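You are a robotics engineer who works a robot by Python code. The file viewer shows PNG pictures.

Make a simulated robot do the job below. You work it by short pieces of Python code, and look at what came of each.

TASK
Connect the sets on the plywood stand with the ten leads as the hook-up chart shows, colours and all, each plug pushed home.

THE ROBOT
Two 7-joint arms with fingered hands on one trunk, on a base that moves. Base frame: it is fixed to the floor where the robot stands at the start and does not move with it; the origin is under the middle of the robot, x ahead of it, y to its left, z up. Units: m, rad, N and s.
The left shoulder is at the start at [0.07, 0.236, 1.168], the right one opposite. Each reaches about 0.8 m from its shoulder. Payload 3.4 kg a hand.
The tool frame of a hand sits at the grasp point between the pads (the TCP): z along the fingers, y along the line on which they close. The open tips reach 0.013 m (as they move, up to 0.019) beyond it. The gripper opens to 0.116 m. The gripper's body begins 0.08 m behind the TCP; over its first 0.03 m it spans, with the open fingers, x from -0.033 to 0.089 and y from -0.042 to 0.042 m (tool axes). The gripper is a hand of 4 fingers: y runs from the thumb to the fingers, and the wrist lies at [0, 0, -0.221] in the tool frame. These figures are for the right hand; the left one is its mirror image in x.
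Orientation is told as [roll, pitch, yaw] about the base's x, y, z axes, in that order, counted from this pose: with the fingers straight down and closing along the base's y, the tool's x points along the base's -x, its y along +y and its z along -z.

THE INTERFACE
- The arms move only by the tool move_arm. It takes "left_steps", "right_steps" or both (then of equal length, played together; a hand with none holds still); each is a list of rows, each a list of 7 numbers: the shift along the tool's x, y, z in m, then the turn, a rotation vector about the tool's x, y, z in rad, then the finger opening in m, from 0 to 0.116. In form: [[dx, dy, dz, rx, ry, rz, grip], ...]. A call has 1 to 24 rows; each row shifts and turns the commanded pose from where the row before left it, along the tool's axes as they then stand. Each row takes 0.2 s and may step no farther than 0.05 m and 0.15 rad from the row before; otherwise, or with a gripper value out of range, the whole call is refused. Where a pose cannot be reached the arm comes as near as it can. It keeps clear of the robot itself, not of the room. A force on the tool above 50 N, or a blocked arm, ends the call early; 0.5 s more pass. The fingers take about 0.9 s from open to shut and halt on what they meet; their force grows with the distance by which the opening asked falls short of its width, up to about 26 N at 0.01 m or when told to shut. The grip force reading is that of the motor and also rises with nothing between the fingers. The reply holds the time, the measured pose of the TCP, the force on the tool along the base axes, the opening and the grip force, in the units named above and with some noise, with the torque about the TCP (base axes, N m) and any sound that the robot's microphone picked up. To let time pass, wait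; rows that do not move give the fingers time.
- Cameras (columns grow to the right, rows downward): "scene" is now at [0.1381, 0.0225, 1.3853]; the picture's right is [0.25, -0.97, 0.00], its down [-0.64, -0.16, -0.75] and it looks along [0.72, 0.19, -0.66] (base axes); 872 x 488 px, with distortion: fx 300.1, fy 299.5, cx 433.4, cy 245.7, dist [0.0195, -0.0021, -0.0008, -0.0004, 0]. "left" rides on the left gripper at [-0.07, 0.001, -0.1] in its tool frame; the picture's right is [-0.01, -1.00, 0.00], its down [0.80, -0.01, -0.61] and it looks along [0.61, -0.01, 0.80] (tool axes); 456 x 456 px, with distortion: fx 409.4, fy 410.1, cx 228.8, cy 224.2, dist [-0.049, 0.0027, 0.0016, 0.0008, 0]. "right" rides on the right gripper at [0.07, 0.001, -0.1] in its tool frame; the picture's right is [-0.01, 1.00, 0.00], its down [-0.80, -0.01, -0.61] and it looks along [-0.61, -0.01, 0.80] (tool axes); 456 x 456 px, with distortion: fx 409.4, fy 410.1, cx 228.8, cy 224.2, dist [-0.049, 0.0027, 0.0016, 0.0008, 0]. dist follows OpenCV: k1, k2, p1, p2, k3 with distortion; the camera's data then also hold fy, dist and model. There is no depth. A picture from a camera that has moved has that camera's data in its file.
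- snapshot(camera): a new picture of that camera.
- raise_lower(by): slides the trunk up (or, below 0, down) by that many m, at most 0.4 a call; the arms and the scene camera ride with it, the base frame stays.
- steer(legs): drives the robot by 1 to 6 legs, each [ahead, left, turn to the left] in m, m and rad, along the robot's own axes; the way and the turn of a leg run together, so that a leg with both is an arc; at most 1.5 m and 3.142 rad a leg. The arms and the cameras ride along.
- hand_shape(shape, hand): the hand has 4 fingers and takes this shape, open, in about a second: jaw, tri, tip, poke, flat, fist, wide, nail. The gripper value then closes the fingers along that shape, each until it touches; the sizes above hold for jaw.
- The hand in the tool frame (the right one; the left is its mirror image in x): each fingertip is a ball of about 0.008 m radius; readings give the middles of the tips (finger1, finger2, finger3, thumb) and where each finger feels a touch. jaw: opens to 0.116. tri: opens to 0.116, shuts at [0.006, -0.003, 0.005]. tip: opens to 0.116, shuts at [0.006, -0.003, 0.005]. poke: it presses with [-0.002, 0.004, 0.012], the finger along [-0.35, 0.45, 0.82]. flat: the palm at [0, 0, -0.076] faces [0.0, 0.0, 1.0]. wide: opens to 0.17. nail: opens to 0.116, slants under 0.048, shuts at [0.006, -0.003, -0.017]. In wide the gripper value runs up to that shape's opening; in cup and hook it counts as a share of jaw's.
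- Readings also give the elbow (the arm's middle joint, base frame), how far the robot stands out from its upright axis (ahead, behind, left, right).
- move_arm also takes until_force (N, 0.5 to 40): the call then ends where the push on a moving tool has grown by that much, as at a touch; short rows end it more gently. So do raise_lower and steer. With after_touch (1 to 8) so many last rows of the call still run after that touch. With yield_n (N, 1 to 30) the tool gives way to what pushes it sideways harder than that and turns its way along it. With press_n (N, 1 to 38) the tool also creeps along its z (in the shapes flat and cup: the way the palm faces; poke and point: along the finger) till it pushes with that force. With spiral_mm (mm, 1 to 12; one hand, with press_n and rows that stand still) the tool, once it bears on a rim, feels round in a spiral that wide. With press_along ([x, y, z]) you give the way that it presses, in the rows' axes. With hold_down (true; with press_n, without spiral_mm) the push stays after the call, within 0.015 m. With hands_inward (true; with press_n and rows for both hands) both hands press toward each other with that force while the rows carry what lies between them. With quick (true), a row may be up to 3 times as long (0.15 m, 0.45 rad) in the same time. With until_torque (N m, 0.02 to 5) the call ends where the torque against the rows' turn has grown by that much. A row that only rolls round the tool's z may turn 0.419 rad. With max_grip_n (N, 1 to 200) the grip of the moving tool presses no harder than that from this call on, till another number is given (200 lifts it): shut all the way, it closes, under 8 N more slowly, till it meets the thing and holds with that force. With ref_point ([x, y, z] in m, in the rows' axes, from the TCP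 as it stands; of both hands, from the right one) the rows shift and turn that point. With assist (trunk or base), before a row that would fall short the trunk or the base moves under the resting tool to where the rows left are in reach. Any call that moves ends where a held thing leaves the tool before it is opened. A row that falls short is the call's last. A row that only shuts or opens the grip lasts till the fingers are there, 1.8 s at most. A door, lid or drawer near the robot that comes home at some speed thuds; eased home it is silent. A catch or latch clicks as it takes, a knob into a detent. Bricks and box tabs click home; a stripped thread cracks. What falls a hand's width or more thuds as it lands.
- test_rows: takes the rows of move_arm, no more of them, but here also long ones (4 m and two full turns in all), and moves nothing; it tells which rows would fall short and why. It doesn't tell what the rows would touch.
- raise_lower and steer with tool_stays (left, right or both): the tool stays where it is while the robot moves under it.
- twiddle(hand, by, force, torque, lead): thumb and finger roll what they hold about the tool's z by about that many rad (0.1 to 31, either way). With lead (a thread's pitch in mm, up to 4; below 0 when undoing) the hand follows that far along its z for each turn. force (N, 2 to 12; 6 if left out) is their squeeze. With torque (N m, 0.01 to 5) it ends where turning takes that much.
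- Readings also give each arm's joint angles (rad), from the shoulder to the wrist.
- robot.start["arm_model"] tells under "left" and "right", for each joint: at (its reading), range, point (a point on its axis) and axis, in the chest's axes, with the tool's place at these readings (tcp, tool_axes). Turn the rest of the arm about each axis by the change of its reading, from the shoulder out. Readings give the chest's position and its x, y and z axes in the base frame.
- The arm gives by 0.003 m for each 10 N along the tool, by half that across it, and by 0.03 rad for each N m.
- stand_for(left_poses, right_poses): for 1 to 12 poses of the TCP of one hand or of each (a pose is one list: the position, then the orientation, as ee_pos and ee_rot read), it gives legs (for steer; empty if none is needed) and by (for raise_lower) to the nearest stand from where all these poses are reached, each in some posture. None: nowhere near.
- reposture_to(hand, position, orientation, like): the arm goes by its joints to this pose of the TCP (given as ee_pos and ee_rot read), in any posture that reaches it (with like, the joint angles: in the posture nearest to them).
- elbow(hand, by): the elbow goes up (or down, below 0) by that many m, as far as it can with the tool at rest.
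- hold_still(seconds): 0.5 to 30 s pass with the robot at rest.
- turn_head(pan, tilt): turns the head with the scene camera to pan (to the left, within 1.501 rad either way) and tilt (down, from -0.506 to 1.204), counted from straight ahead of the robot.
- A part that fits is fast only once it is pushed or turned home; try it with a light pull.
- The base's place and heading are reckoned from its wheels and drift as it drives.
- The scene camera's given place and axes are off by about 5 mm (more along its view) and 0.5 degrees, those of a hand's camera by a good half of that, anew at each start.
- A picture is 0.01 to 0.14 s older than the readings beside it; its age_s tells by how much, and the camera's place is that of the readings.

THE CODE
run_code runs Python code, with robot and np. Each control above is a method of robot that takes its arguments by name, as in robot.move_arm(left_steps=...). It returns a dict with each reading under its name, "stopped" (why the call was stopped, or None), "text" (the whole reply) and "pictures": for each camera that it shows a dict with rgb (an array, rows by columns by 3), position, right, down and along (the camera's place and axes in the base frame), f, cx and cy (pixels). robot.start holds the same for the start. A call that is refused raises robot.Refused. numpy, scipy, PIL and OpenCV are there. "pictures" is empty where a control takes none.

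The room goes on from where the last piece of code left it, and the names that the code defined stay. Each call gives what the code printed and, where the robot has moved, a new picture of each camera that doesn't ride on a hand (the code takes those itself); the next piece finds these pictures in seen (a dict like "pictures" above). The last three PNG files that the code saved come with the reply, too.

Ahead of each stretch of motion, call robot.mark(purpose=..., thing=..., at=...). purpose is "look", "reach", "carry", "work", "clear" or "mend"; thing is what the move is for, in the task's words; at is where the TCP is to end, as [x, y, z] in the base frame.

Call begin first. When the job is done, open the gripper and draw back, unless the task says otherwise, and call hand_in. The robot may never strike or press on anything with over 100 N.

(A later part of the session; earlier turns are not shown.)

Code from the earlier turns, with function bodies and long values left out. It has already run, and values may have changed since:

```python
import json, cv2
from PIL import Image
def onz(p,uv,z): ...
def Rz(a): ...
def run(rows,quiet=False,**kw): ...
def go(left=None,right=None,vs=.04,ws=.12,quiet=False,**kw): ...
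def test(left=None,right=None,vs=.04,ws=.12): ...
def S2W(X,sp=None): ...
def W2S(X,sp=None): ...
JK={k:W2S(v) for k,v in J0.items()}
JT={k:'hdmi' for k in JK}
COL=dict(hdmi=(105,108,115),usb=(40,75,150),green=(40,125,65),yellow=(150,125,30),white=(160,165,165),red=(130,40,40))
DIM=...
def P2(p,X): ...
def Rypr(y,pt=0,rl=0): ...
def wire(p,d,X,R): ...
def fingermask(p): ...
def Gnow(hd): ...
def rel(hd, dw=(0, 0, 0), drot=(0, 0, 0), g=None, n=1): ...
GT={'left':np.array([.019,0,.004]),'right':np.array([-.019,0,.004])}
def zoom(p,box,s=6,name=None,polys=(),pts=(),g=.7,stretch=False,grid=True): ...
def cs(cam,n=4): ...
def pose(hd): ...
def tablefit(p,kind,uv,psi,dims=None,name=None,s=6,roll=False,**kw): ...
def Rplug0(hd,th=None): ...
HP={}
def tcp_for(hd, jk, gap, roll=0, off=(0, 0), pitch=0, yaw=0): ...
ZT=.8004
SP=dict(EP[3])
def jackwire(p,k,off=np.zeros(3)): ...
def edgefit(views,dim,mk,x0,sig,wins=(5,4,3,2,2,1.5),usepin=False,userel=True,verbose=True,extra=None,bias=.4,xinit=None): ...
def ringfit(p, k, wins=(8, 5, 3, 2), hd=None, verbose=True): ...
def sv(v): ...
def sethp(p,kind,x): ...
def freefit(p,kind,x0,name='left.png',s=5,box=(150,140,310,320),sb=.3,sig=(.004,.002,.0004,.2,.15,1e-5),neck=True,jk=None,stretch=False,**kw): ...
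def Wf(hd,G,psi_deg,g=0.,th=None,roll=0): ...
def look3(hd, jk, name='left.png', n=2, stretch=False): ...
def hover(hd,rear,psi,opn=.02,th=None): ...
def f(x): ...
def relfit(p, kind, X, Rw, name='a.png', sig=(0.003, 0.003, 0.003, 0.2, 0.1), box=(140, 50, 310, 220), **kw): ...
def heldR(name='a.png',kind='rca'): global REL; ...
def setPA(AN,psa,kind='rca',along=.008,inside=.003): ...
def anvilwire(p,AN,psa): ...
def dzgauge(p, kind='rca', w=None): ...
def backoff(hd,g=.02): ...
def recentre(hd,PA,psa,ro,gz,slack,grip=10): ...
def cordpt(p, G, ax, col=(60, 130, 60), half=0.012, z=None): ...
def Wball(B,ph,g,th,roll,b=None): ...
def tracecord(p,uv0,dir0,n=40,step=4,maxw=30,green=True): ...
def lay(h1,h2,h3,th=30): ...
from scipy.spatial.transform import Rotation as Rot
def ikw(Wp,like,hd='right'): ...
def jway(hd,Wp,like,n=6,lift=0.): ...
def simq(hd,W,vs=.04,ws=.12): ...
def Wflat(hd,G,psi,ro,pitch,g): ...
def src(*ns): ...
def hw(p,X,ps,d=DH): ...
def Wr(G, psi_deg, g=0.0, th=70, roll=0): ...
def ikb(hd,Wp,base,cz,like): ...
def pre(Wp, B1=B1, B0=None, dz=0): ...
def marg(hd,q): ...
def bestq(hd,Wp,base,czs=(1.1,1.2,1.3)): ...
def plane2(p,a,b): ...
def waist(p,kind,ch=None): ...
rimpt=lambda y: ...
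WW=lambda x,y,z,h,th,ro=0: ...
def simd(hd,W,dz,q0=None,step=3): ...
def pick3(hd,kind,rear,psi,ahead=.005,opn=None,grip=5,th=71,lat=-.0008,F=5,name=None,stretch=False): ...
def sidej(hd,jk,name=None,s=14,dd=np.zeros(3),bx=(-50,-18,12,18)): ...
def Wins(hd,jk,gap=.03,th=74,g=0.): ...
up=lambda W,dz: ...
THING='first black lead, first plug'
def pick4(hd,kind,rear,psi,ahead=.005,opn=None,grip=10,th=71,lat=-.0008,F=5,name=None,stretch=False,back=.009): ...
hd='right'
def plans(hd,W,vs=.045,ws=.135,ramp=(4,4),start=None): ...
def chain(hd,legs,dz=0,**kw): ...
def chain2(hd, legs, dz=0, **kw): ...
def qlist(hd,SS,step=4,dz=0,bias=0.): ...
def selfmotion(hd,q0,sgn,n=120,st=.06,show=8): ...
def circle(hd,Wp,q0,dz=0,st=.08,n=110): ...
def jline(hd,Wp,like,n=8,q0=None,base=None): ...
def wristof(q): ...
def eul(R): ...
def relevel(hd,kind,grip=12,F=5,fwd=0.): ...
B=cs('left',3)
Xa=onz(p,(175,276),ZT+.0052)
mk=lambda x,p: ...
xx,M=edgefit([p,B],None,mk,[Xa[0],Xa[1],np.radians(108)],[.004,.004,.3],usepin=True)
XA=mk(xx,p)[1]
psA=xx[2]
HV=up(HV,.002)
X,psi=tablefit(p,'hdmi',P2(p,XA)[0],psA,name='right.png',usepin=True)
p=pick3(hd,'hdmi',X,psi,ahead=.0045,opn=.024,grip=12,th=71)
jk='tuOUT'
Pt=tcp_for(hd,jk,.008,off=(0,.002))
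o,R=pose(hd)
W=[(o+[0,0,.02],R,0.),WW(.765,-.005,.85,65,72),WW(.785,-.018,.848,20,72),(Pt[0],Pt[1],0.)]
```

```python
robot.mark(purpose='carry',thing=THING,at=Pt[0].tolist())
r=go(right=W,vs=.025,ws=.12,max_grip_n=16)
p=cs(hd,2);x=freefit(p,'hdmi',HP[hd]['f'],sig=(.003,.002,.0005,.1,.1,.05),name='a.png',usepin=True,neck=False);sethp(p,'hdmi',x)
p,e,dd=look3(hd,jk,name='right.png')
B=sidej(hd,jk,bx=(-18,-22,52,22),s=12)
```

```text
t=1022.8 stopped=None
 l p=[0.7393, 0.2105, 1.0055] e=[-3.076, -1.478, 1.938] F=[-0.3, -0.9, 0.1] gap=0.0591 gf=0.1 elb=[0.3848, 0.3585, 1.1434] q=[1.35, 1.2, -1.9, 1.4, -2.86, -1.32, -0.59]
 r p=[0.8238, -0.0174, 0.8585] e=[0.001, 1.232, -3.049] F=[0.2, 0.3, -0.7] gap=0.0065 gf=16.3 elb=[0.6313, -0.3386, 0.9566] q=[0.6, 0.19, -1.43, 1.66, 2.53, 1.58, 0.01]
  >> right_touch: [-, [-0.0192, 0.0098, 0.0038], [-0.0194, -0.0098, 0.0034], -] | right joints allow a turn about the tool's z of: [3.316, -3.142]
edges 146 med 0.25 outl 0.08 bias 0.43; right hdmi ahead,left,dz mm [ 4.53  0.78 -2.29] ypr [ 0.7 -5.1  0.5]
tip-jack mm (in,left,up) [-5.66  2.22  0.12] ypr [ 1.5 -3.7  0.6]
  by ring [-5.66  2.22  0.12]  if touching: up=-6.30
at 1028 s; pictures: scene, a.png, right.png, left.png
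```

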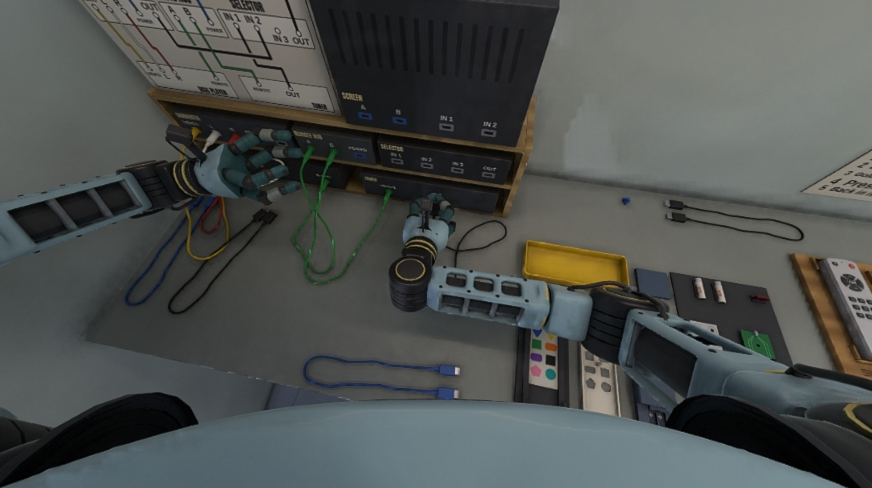

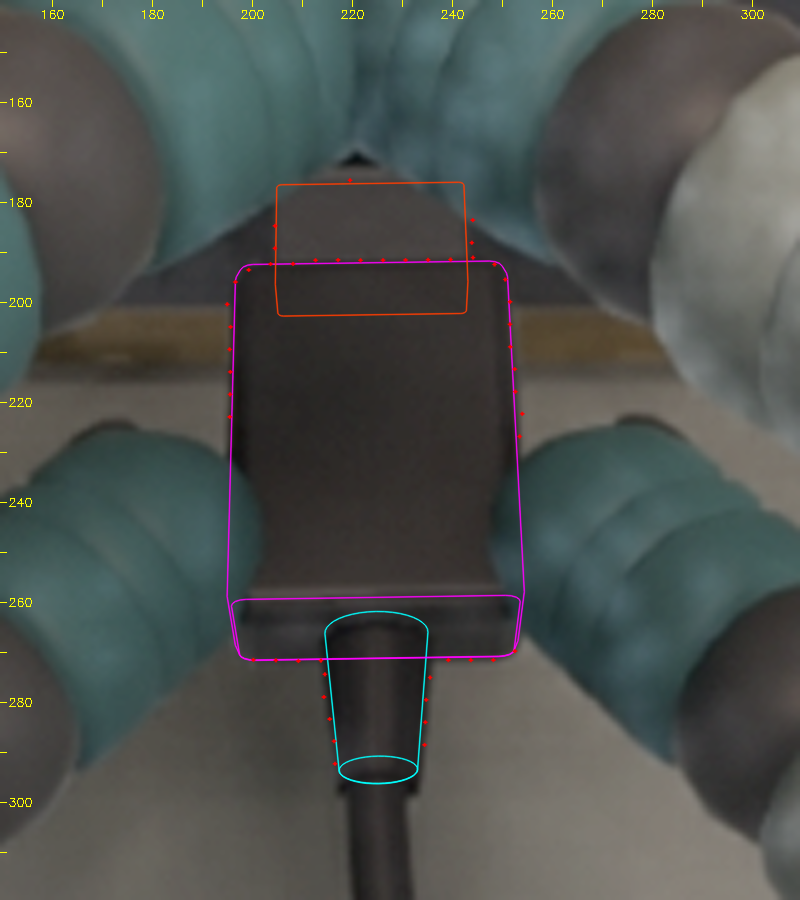

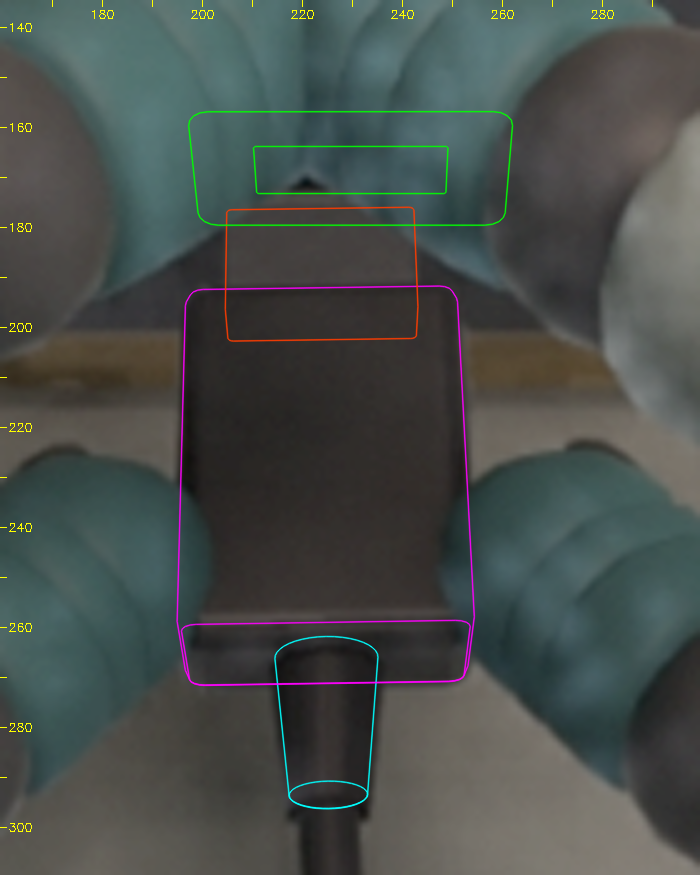

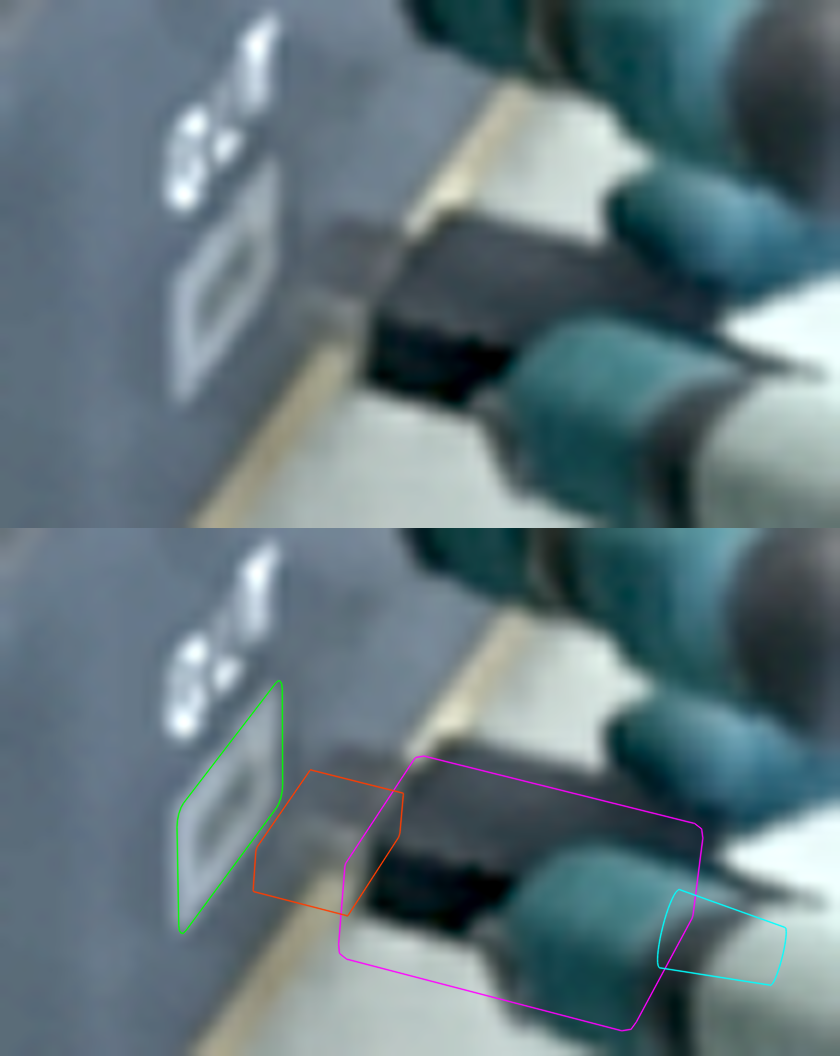

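```python
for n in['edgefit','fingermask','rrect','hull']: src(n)
print(COL,JT)
zoom(p,(0,0,456,456),2,'right.png')
```

```text
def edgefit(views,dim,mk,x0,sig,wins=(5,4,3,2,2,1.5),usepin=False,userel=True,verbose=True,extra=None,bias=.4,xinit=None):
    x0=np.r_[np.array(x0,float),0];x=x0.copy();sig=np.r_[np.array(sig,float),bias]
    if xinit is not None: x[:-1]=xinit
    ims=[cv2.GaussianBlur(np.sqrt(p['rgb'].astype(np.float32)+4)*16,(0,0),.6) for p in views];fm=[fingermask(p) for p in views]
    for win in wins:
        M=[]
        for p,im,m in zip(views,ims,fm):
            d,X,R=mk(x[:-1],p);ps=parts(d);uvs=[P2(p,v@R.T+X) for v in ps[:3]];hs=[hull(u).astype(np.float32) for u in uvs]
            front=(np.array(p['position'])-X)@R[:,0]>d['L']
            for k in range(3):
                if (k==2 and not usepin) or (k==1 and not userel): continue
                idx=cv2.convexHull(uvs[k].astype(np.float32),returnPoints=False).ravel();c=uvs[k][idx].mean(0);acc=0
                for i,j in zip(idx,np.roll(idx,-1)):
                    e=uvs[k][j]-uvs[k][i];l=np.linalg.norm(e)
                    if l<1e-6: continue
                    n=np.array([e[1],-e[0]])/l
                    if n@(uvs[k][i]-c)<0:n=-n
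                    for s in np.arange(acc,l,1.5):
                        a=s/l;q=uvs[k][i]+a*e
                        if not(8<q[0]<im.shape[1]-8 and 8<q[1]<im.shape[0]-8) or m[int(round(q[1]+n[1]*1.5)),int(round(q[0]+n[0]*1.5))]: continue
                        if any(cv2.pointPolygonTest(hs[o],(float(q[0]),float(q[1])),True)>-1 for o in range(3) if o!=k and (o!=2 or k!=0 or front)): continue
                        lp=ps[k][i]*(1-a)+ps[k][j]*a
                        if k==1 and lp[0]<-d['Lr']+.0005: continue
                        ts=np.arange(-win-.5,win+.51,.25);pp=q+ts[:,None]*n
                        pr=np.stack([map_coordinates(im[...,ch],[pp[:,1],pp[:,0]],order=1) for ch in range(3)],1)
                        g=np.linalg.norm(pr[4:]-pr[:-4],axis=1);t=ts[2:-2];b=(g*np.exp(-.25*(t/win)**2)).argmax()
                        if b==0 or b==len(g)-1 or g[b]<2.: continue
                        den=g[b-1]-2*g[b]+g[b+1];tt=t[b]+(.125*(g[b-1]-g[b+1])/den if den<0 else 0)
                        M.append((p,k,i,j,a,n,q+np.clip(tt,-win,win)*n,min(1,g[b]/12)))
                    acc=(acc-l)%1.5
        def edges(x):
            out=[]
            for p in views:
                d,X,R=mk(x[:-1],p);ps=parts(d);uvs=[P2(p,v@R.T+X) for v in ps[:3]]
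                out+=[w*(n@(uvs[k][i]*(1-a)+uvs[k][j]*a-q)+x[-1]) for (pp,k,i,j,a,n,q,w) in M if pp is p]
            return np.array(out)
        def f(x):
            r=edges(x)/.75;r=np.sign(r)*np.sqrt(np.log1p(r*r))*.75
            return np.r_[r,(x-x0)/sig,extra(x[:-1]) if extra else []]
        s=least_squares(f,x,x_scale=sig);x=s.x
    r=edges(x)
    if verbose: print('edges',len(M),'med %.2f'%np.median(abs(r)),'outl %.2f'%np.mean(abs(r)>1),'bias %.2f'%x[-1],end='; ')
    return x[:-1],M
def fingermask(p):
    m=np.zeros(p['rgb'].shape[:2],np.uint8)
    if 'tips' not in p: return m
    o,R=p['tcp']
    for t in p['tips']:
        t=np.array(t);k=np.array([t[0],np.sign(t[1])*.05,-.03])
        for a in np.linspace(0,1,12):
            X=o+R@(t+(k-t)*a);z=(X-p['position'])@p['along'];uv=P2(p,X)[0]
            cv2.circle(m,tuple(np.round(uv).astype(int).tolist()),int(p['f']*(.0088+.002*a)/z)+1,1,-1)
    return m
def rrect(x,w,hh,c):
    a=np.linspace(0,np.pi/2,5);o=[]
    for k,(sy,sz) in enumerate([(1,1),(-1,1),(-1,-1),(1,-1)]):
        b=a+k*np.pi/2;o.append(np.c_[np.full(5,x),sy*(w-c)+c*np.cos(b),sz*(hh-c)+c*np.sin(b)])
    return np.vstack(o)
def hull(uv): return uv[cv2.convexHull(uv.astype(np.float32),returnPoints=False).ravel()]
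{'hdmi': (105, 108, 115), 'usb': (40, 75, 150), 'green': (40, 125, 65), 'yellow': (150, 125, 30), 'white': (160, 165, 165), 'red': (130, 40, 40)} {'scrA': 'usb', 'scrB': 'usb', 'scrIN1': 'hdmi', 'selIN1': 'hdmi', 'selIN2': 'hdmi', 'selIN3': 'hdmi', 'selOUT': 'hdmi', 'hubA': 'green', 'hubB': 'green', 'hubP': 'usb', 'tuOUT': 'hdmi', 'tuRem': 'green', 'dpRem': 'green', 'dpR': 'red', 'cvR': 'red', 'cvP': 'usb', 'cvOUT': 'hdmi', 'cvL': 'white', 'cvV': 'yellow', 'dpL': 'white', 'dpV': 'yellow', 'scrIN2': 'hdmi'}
at 1028 s; pictures: right.png
```

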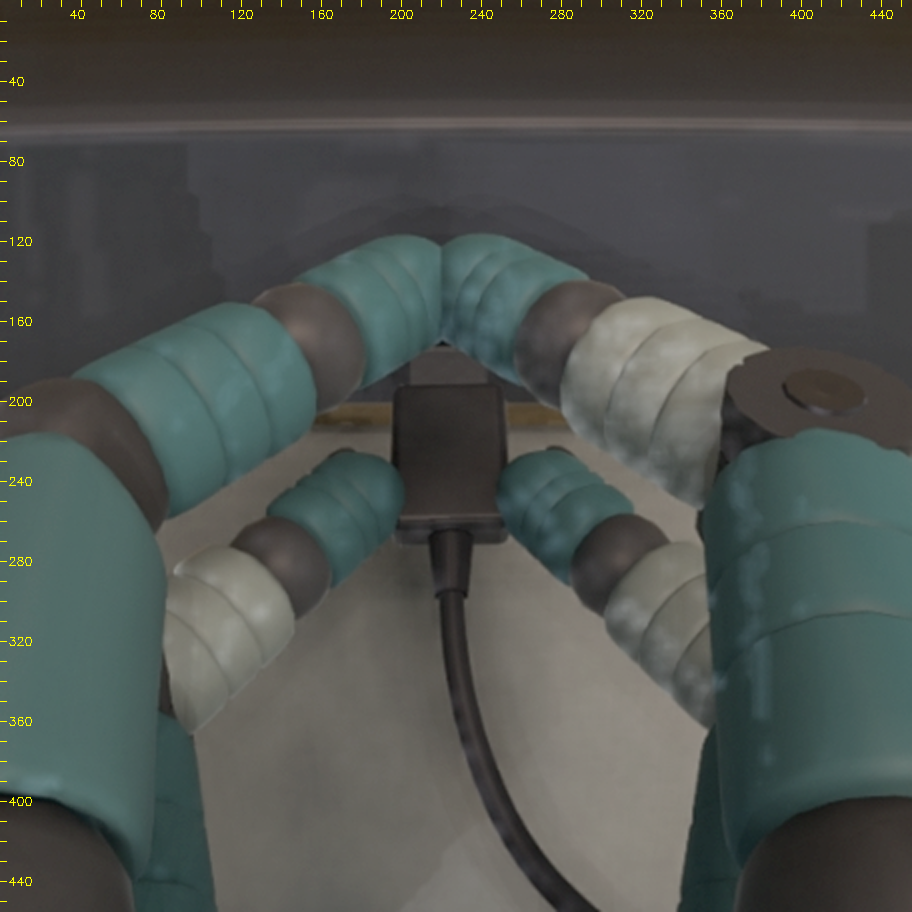

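```python
_fm0=fingermask
def fingermask(p):
    m=_fm0(p)
    if 'other' in p:
        (o,R),tips=p['other']
        for t in tips:
            t=np.array(t);k=np.array([t[0],np.sign(t[1])*.05,-.03])
            for a in np.linspace(0,1,12):
                X=o+R@(t+(k-t)*a);z=(X-p['position'])@p['along'];uv=P2(p,X)[0]
                if X@p['along']<(o+R@GT[p['ohd']])@p['along']+.004: cv2.circle(m,tuple(np.round(uv).astype(int).tolist()),int(p['f']*(.0095+.002*a)/z)+1,1,-1)
    return m
def twofit(hd,jk,p=None,B=None,own=None,d0=None,s=12,ringB=True,sigx=(.002,.002,.0005,.1,.1,.04),n=8):
    oc='right' if hd=='left' else 'left';p=p or cs(hd,3);B=dict(B or cs(oc,n));H=HP[hd];kind=H['kind'];d=DIM[kind];o,R=p['tcp'];Q=Rplug0(hd);J=S2W(JK[jk])
    d0=np.zeros(3) if d0 is None else np.array(d0,float)
    rb=ringfit(B,jk,wins=(3,2,1.5),verbose=False) if ringB is True else ringB
    if rb is not None: B['cx']=B['cx']+rb[0];B['cy']=B['cy']+rb[1]
    B['other']=((o+sv(d0),R),p['tips']);B['ohd']=hd
    rp=ringfit(p,jk,wins=(5,3,2),verbose=False) if own is None else np.array(own,float)
    u0=P2(p,J)[0];Jm=np.array([P2(p,J+sv(v))[0]-u0 for v in np.eye(3)*1e-3]).T*1e3
    def mk(x,q):
        Rq=Rypr(*x[3:6]);t=np.array([0,x[1],x[2]])-Rq[:,0]*x[0];X=o+R@(GT[hd]+Q@t)
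        return d,(X if q is p else X+sv(x[6:9])),R@Q@Rq
    ex=(lambda x:np.nan_to_num((-Jm@x[6:9]-rp)/.25)) if rp is not None else None
    x,M=edgefit([p,B],None,mk,list(H['f'][:6])+[0]*(6-len(H['f']))+list(d0),list(sigx)+[.002]*3,wins=(4,3,2.5,2,1.5),usepin=False,extra=ex)
    sethp(p,kind,x[:6]);_,X,Rw=mk(x,B);tip=X+Rw[:,0]*(d['L']+d['Lp']);e=W2S(tip)-JK[jk];a=Rot.from_matrix(Rz(-SP['yaw'])@Rw).as_euler('ZYX',degrees=True)
    print('nB',sum(m[0] is B for m in M),'ringB',rb,'ring own',rp,'\n in hand',np.round(x[:3]*1e3,2),np.round(np.degrees(x[3:6]),1),'delta',np.round(x[6:]*1e3,2),'\n TIP-JACK (in,left,up)',np.round(e*1e3,2),'ypr',np.round(a,1))
    c=P2(B,J)[0];box=(c[0]-18,c[1]-22,c[0]+52,c[1]+22) if oc=='left' else (c[0]-52,c[1]-22,c[0]+18,c[1]+22)
    Image.fromarray(np.vstack([zoom(B,box,s,None,grid=False,stretch=99.7),zoom(B,box,s,None,wire(B,d,X,Rw)[:3]+jackwire(B,jk),[(m[6],(255,0,0)) for m in M if m[0] is B],grid=False,stretch=99.7)])).save(oc+'.png')
    box=(175,150,280,225);pl=wire(p,*mk(x,p))[:3]+jackwire(p,jk,-x[6:9])
    Image.fromarray(np.vstack([zoom(p,box,8,None,stretch=99),zoom(p,box,8,None,pl,stretch=99)])).save(hd+'.png')
    global LAST;LAST=(p,B);return e,np.radians(a),x[6:9]
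e,a,dl=twofit(hd,jk,p,B,own=(np.nan,-1.),d0=(-.002,0,.002))
```

```text
edges 146 med 0.24 outl 0.09 bias 0.46; nB 17 ringB [-0.5768  0.516 ] ring own [nan -1.] 
 in hand [ 4.56  0.79 -2.23] [ 0.9 -4.9  1.4] delta [-3.07 -2.27  2.93] 
 TIP-JACK (in,left,up) [-8.75  0.09  3.01] ypr [ 1.7 -3.5  1.4]
at 1028 s; pictures: left.png, right.png
```

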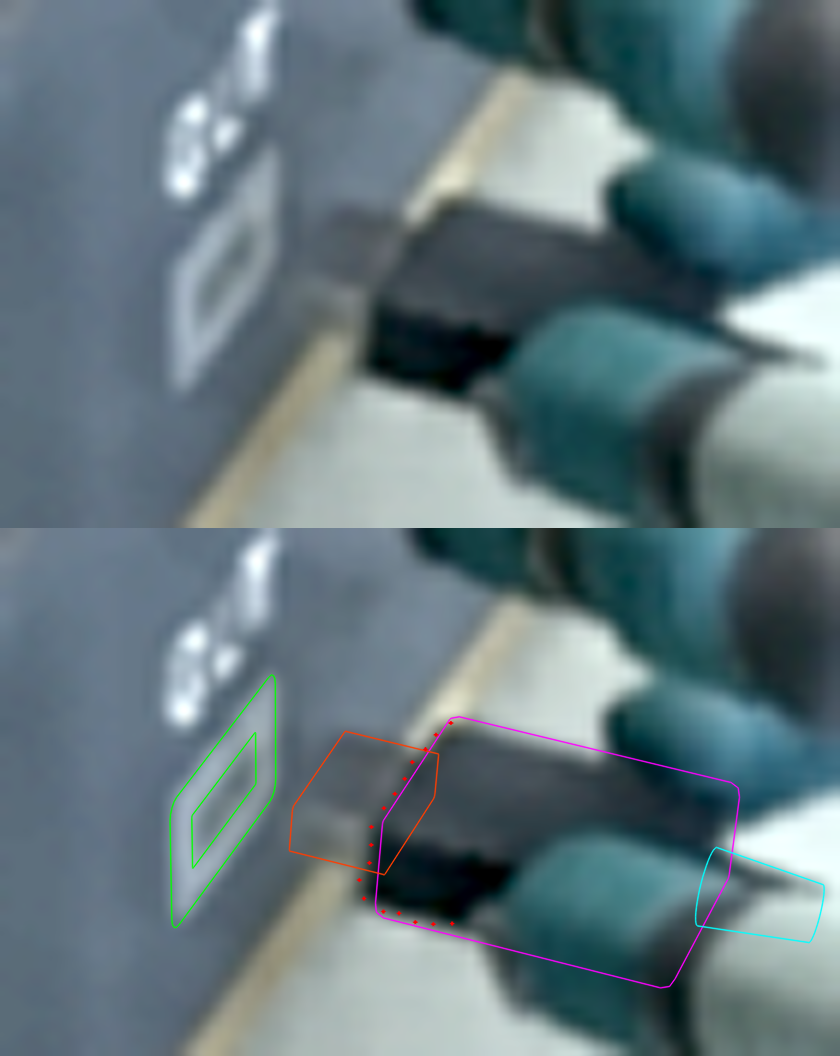

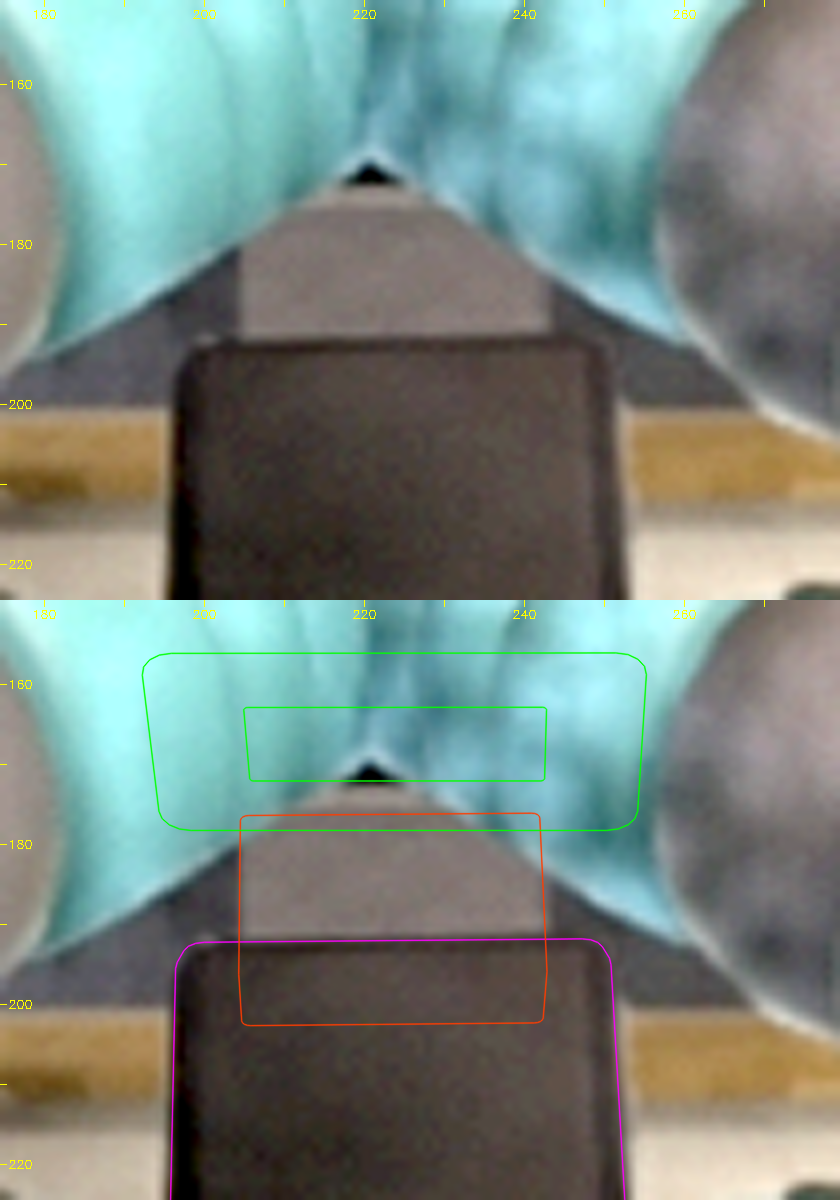

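```python
r=run({hd:rel(hd,sv([.0048,-.001,0]),n=2)},until_force=2.5,quiet=True)
e,a,dl=twofit(hd,jk,d0=(-.0025,-.001,.002))
```

```text
edges 150 med 0.24 outl 0.06 bias 0.36; nB 24 ringB [-0.6384  0.5235] ring own [-1.6055 -3.7283] 
 in hand [ 4.65  0.83 -2.2 ] [ 1.2 -5.8  2.6] delta [-3.01 -0.69  1.46] 
 TIP-JACK (in,left,up) [-3.73 -0.79  4.11] ypr [ 1.9 -4.5  2.6]
at 1033 s; pictures: scene, left.png, right.png
```

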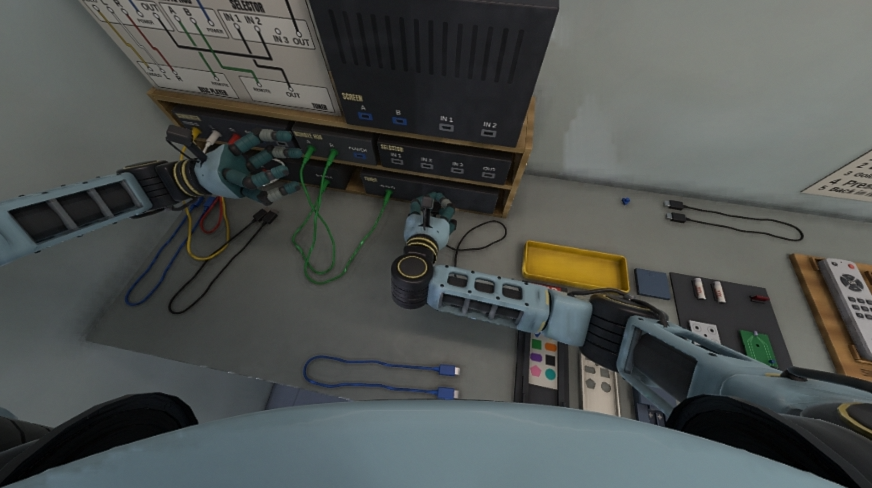

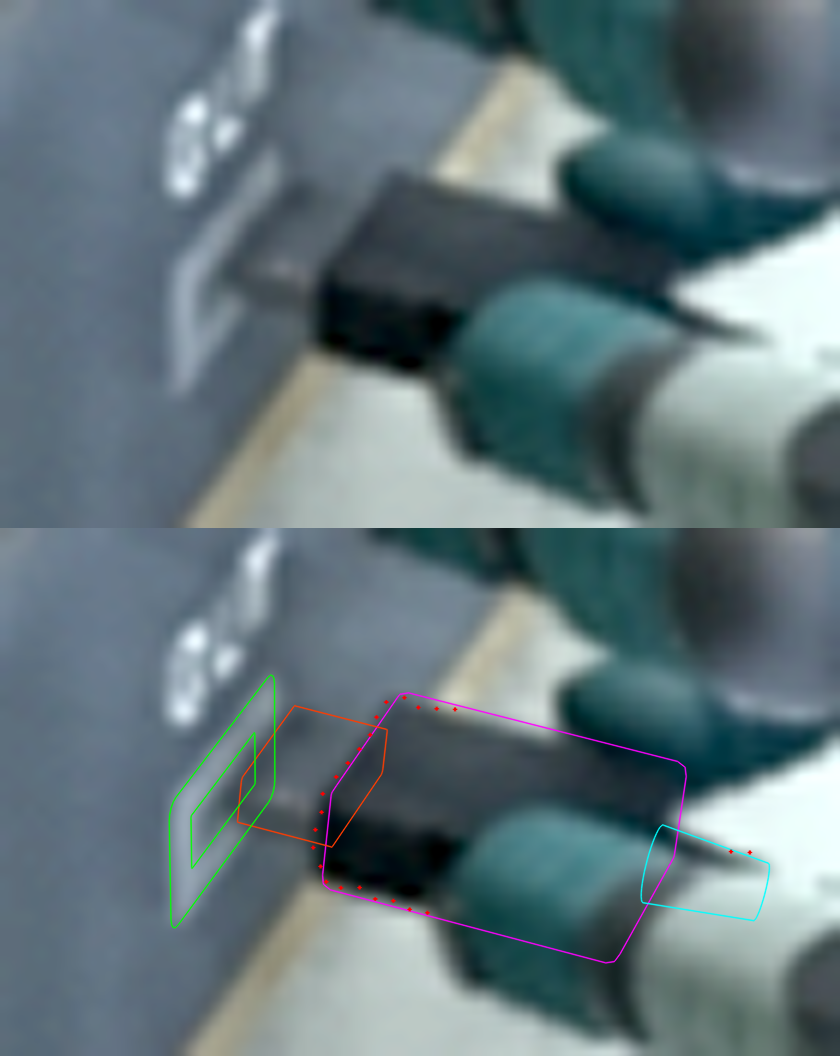

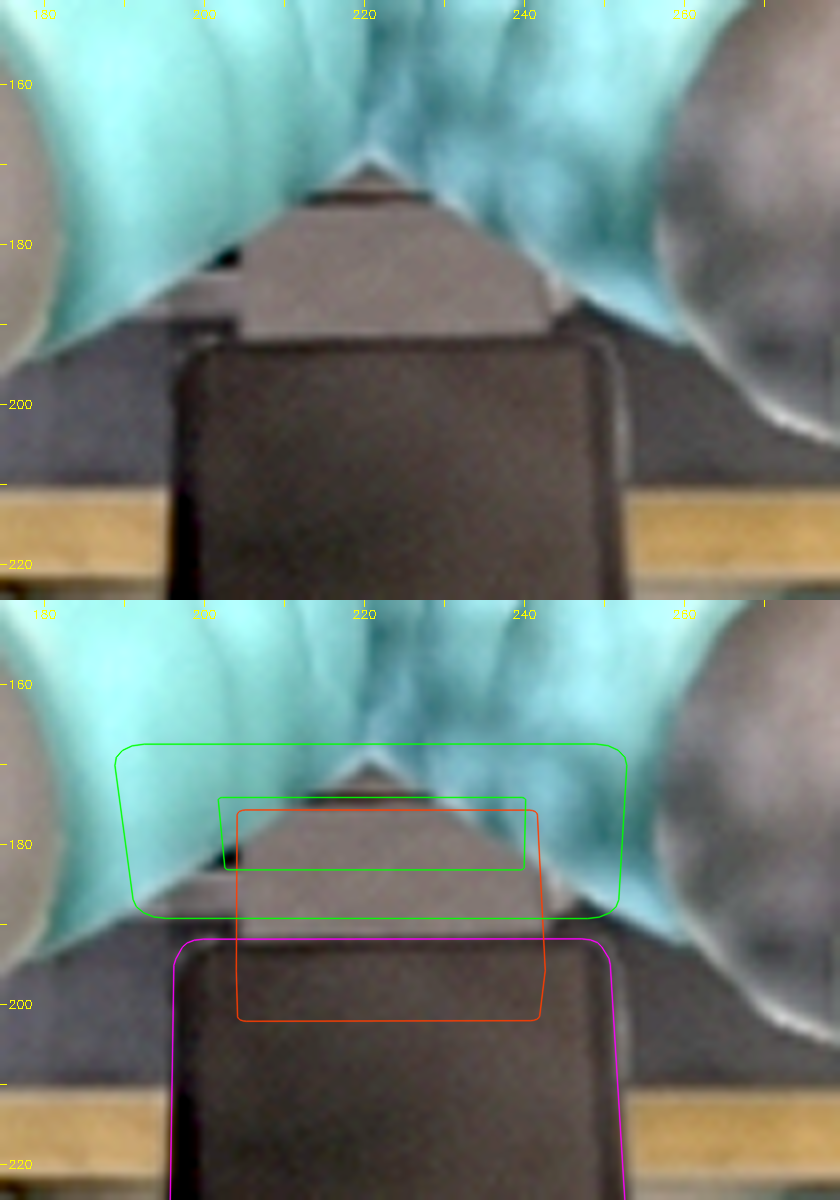

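```python
p,B=LAST
HP[hd]['f'][5]=0
e,a,dl=twofit(hd,jk,p,B,own=(-6.3,-3.7),d0=(-.0025,-.001,.002),sigx=(.002,.002,.0005,.1,.1,.005))
p8=cs(hd,10);zoom(p8,(180,165,260,200),13,'a.png',stretch=99)
```

```text
edges 151 med 0.29 outl 0.04 bias 0.35; nB 22 ringB [ 0.0192 -0.0297] ring own [-6.3 -3.7] 
 in hand [ 4.62  0.78 -2.33] [ 0.7 -6.2  0.1] delta [-2.48 -2.44  0.83] 
 TIP-JACK (in,left,up) [-3.18 -2.84  3.58] ypr [ 1.4 -4.9  0. ]
at 1036 s; pictures: left.png, right.png, a.png
```

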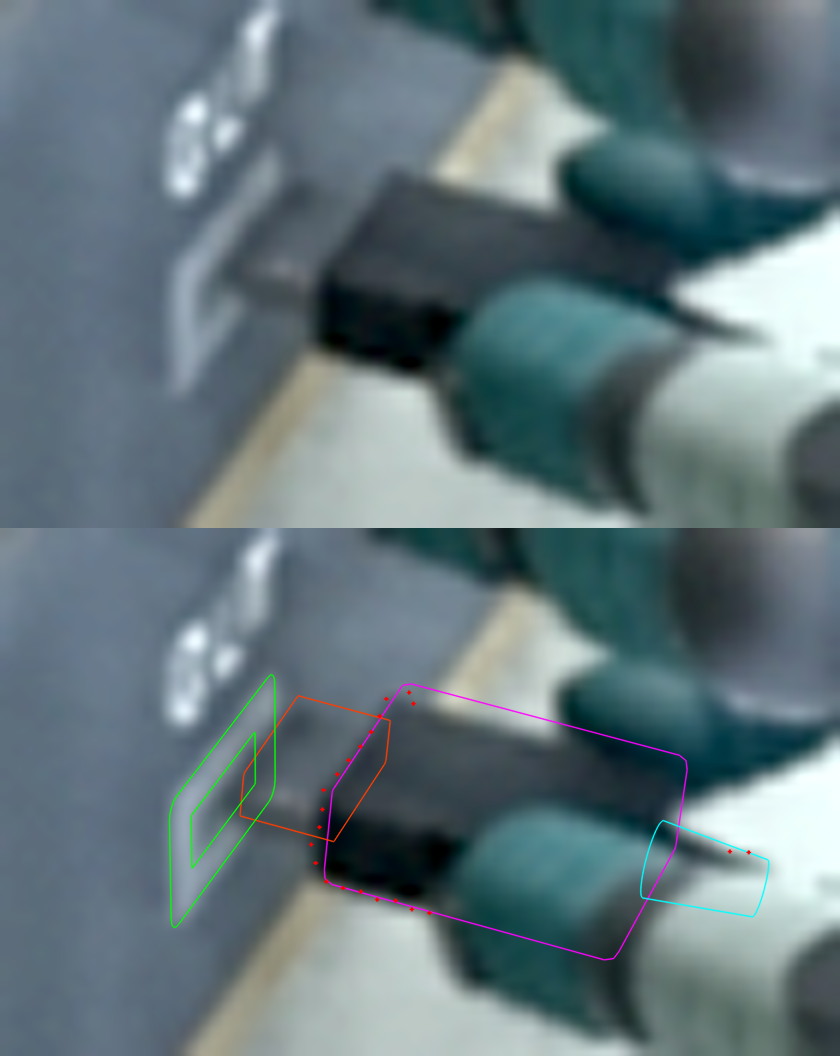

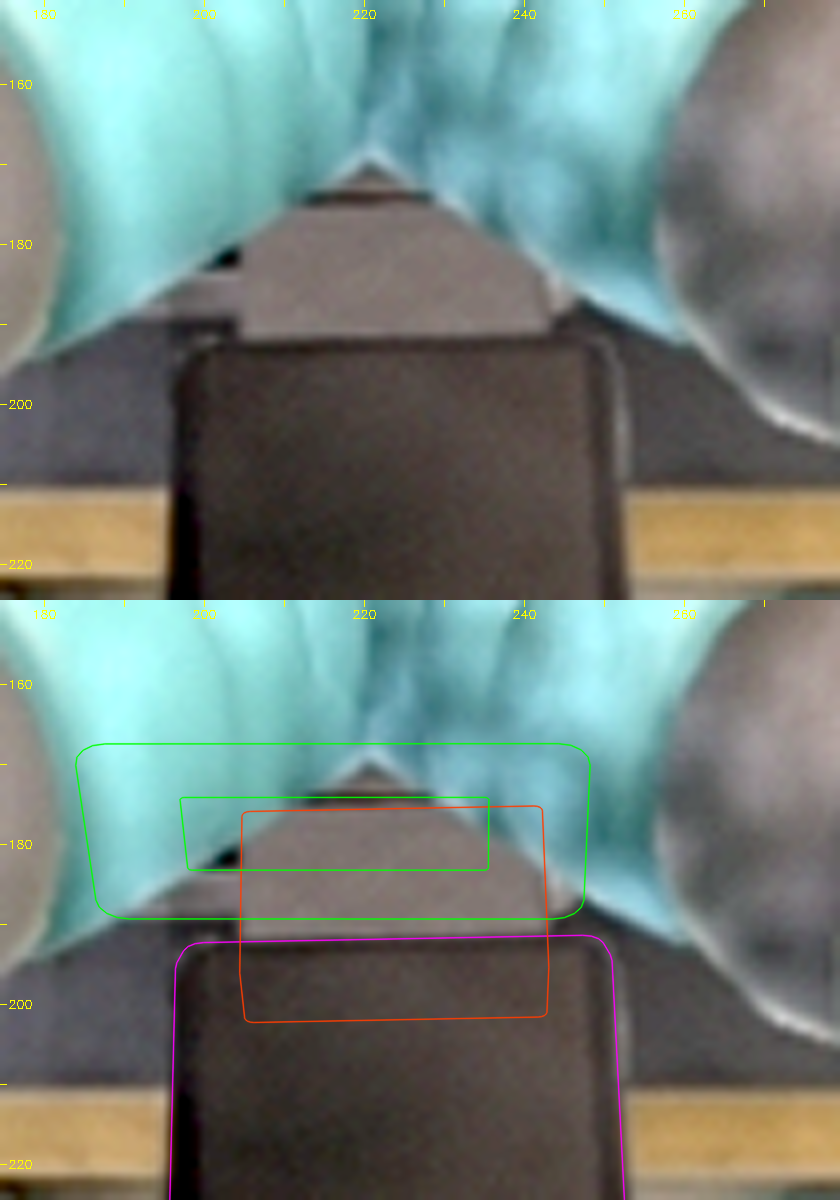

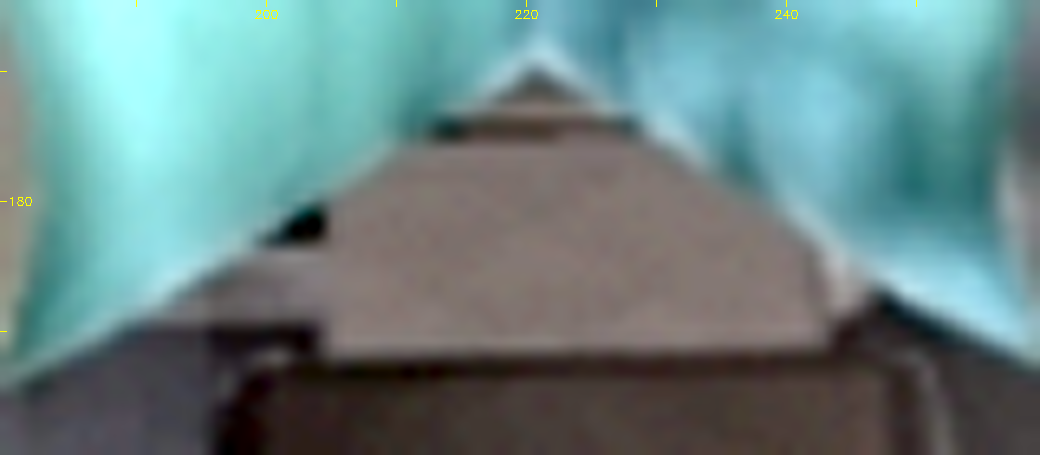

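```python
r=run({hd:rel(hd,sv([.0008,.0027,-.0027]),n=2)},quiet=True);print(r[hd+'_wrist_force'])
e,a,dl=twofit(hd,jk,own=(-6.3,-3.7),d0=(-.002,-.0024,.0003),sigx=(.002,.002,.0005,.1,.1,.005))
```

```text
[-0.5, -0.2, 0.0]
edges 148 med 0.27 outl 0.06 bias 0.54; nB 22 ringB [-0.6541  0.4184] ring own [-6.3 -3.7] 
 in hand [ 4.58  0.75 -2.27] [ 0.8 -7.4  0.1] delta [-1.34 -2.35 -0.48] 
 TIP-JACK (in,left,up) [-2.58 -0.13 -0.36] ypr [ 1.6 -6.1  0. ]
at 1041 s; pictures: scene, left.png, right.png
```

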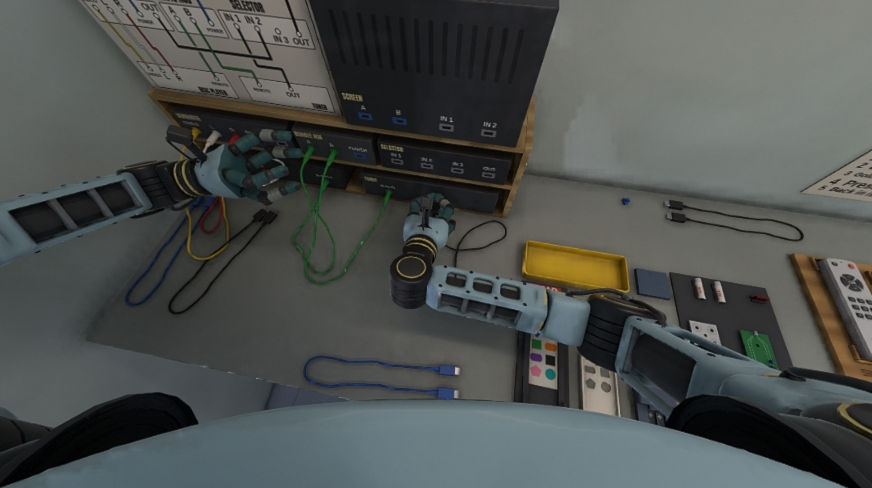

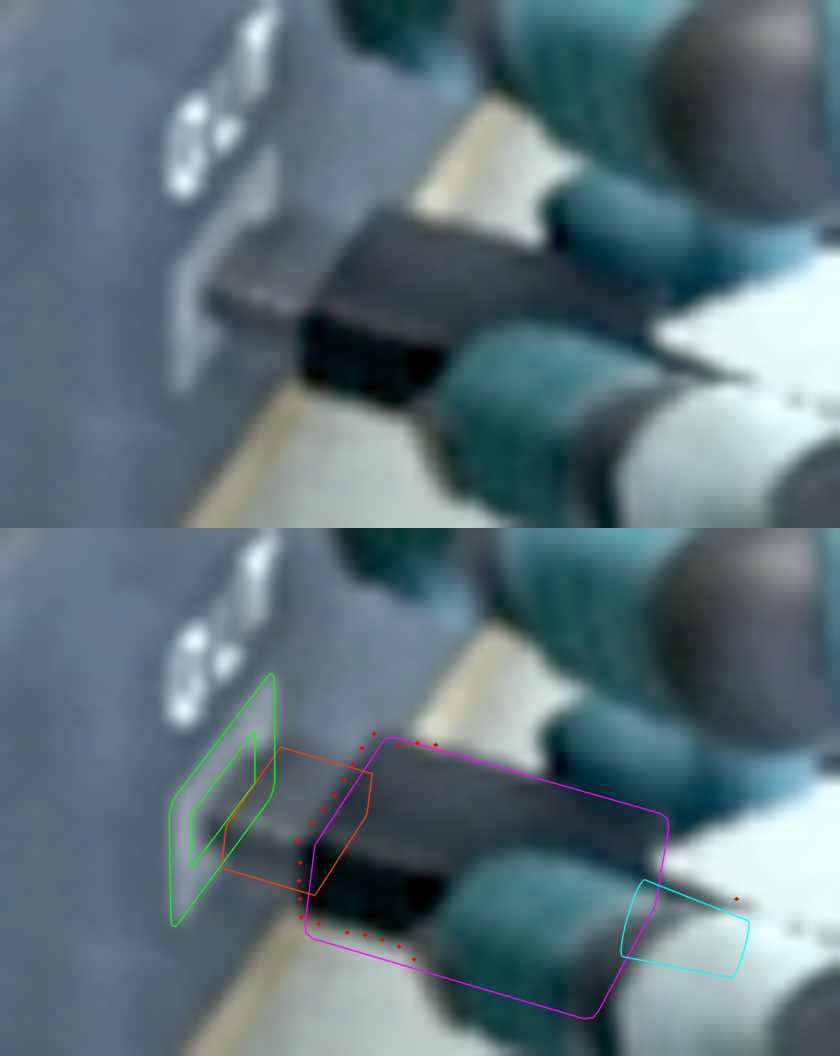

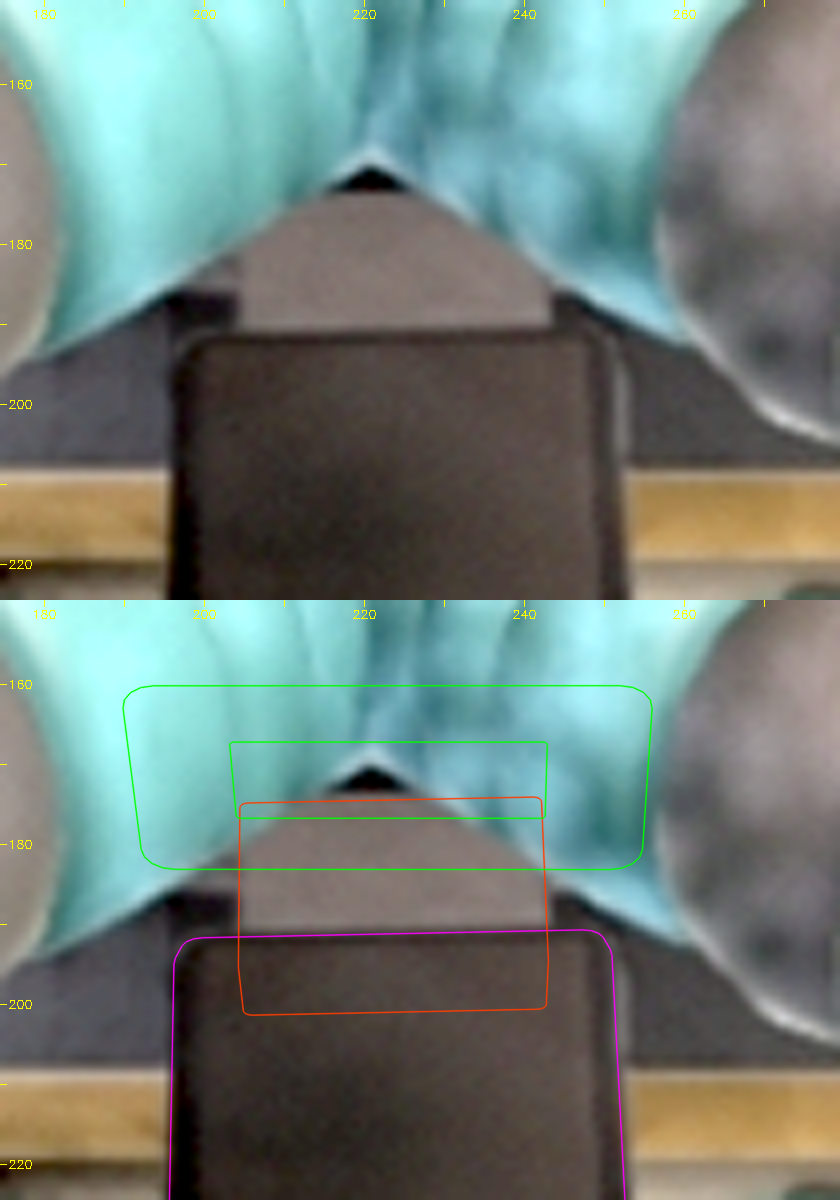

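```python
robot.mark(purpose='work',thing=THING,at=(pose(hd)[0]+sv([.01,0,0])).tolist())
G0=W2S(Gnow(hd))
r=run({hd:rel(hd,sv([.0062,0,.0004]),n=5)},until_force=2.5,quiet=True);print(r[hd+'_wrist_force'],np.round((W2S(Gnow(hd))-G0)*1e3,1))
e,a,dl=twofit(hd,jk,d0=(-.001,-.0024,.0003),sigx=(.002,.002,.0005,.1,.1,.005))
```

```text
t=1045.0 stopped=stopped in row 4 (right hand): the force on the tool changed by as much as was asked; the commanded pose now lies on the row's line, as far along as the tool got
 l p=[0.7393, 0.2107, 1.0053] e=[-3.075, -1.479, 1.935] F=[-1.4, 0.4, -0.4] gap=0.0591 gf=0.0 elb=[0.3848, 0.3585, 1.1434] q=[1.35, 1.2, -1.9, 1.39, -2.86, -1.32, -0.59]
 r p=[0.831, -0.016, 0.8546] e=[-0.003, 1.232, -3.048] F=[-0.1, 0.6, -0.5] gap=0.0065 gf=15.8 elb=[0.6189, -0.3401, 0.9499] q=[0.55, 0.18, -1.37, 1.63, 2.48, 1.53, -0.02]
  >> right_touch: [-, [-0.0186, 0.0101, 0.0038], [-0.0193, -0.0097, 0.0038], -] | right joints allow a turn about the tool's z of: [3.316, -3.316] | stopped in row 4 (right hand): the force on the tool changed by as much as was asked; the commanded pose now lies on the row's line, as far along as the tool got
[-0.1, 0.6, -0.5] [ 1.8 -0.6 -0.6]
edges 149 med 0.21 outl 0.03 bias 0.31; nB 22 ringB [-0.6563  0.3413] ring own [-1.7034 -1.7436] 
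 in hand [ 4.84  0.8  -2.06] [  1.9 -10.    0.1] delta [-2.2  -0.68  1.64] 
 TIP-JACK (in,left,up) [-2.11  1.53  2.72] ypr [ 2.7 -8.7  0.1]
at 1047 s; pictures: scene, left.png, right.png
```

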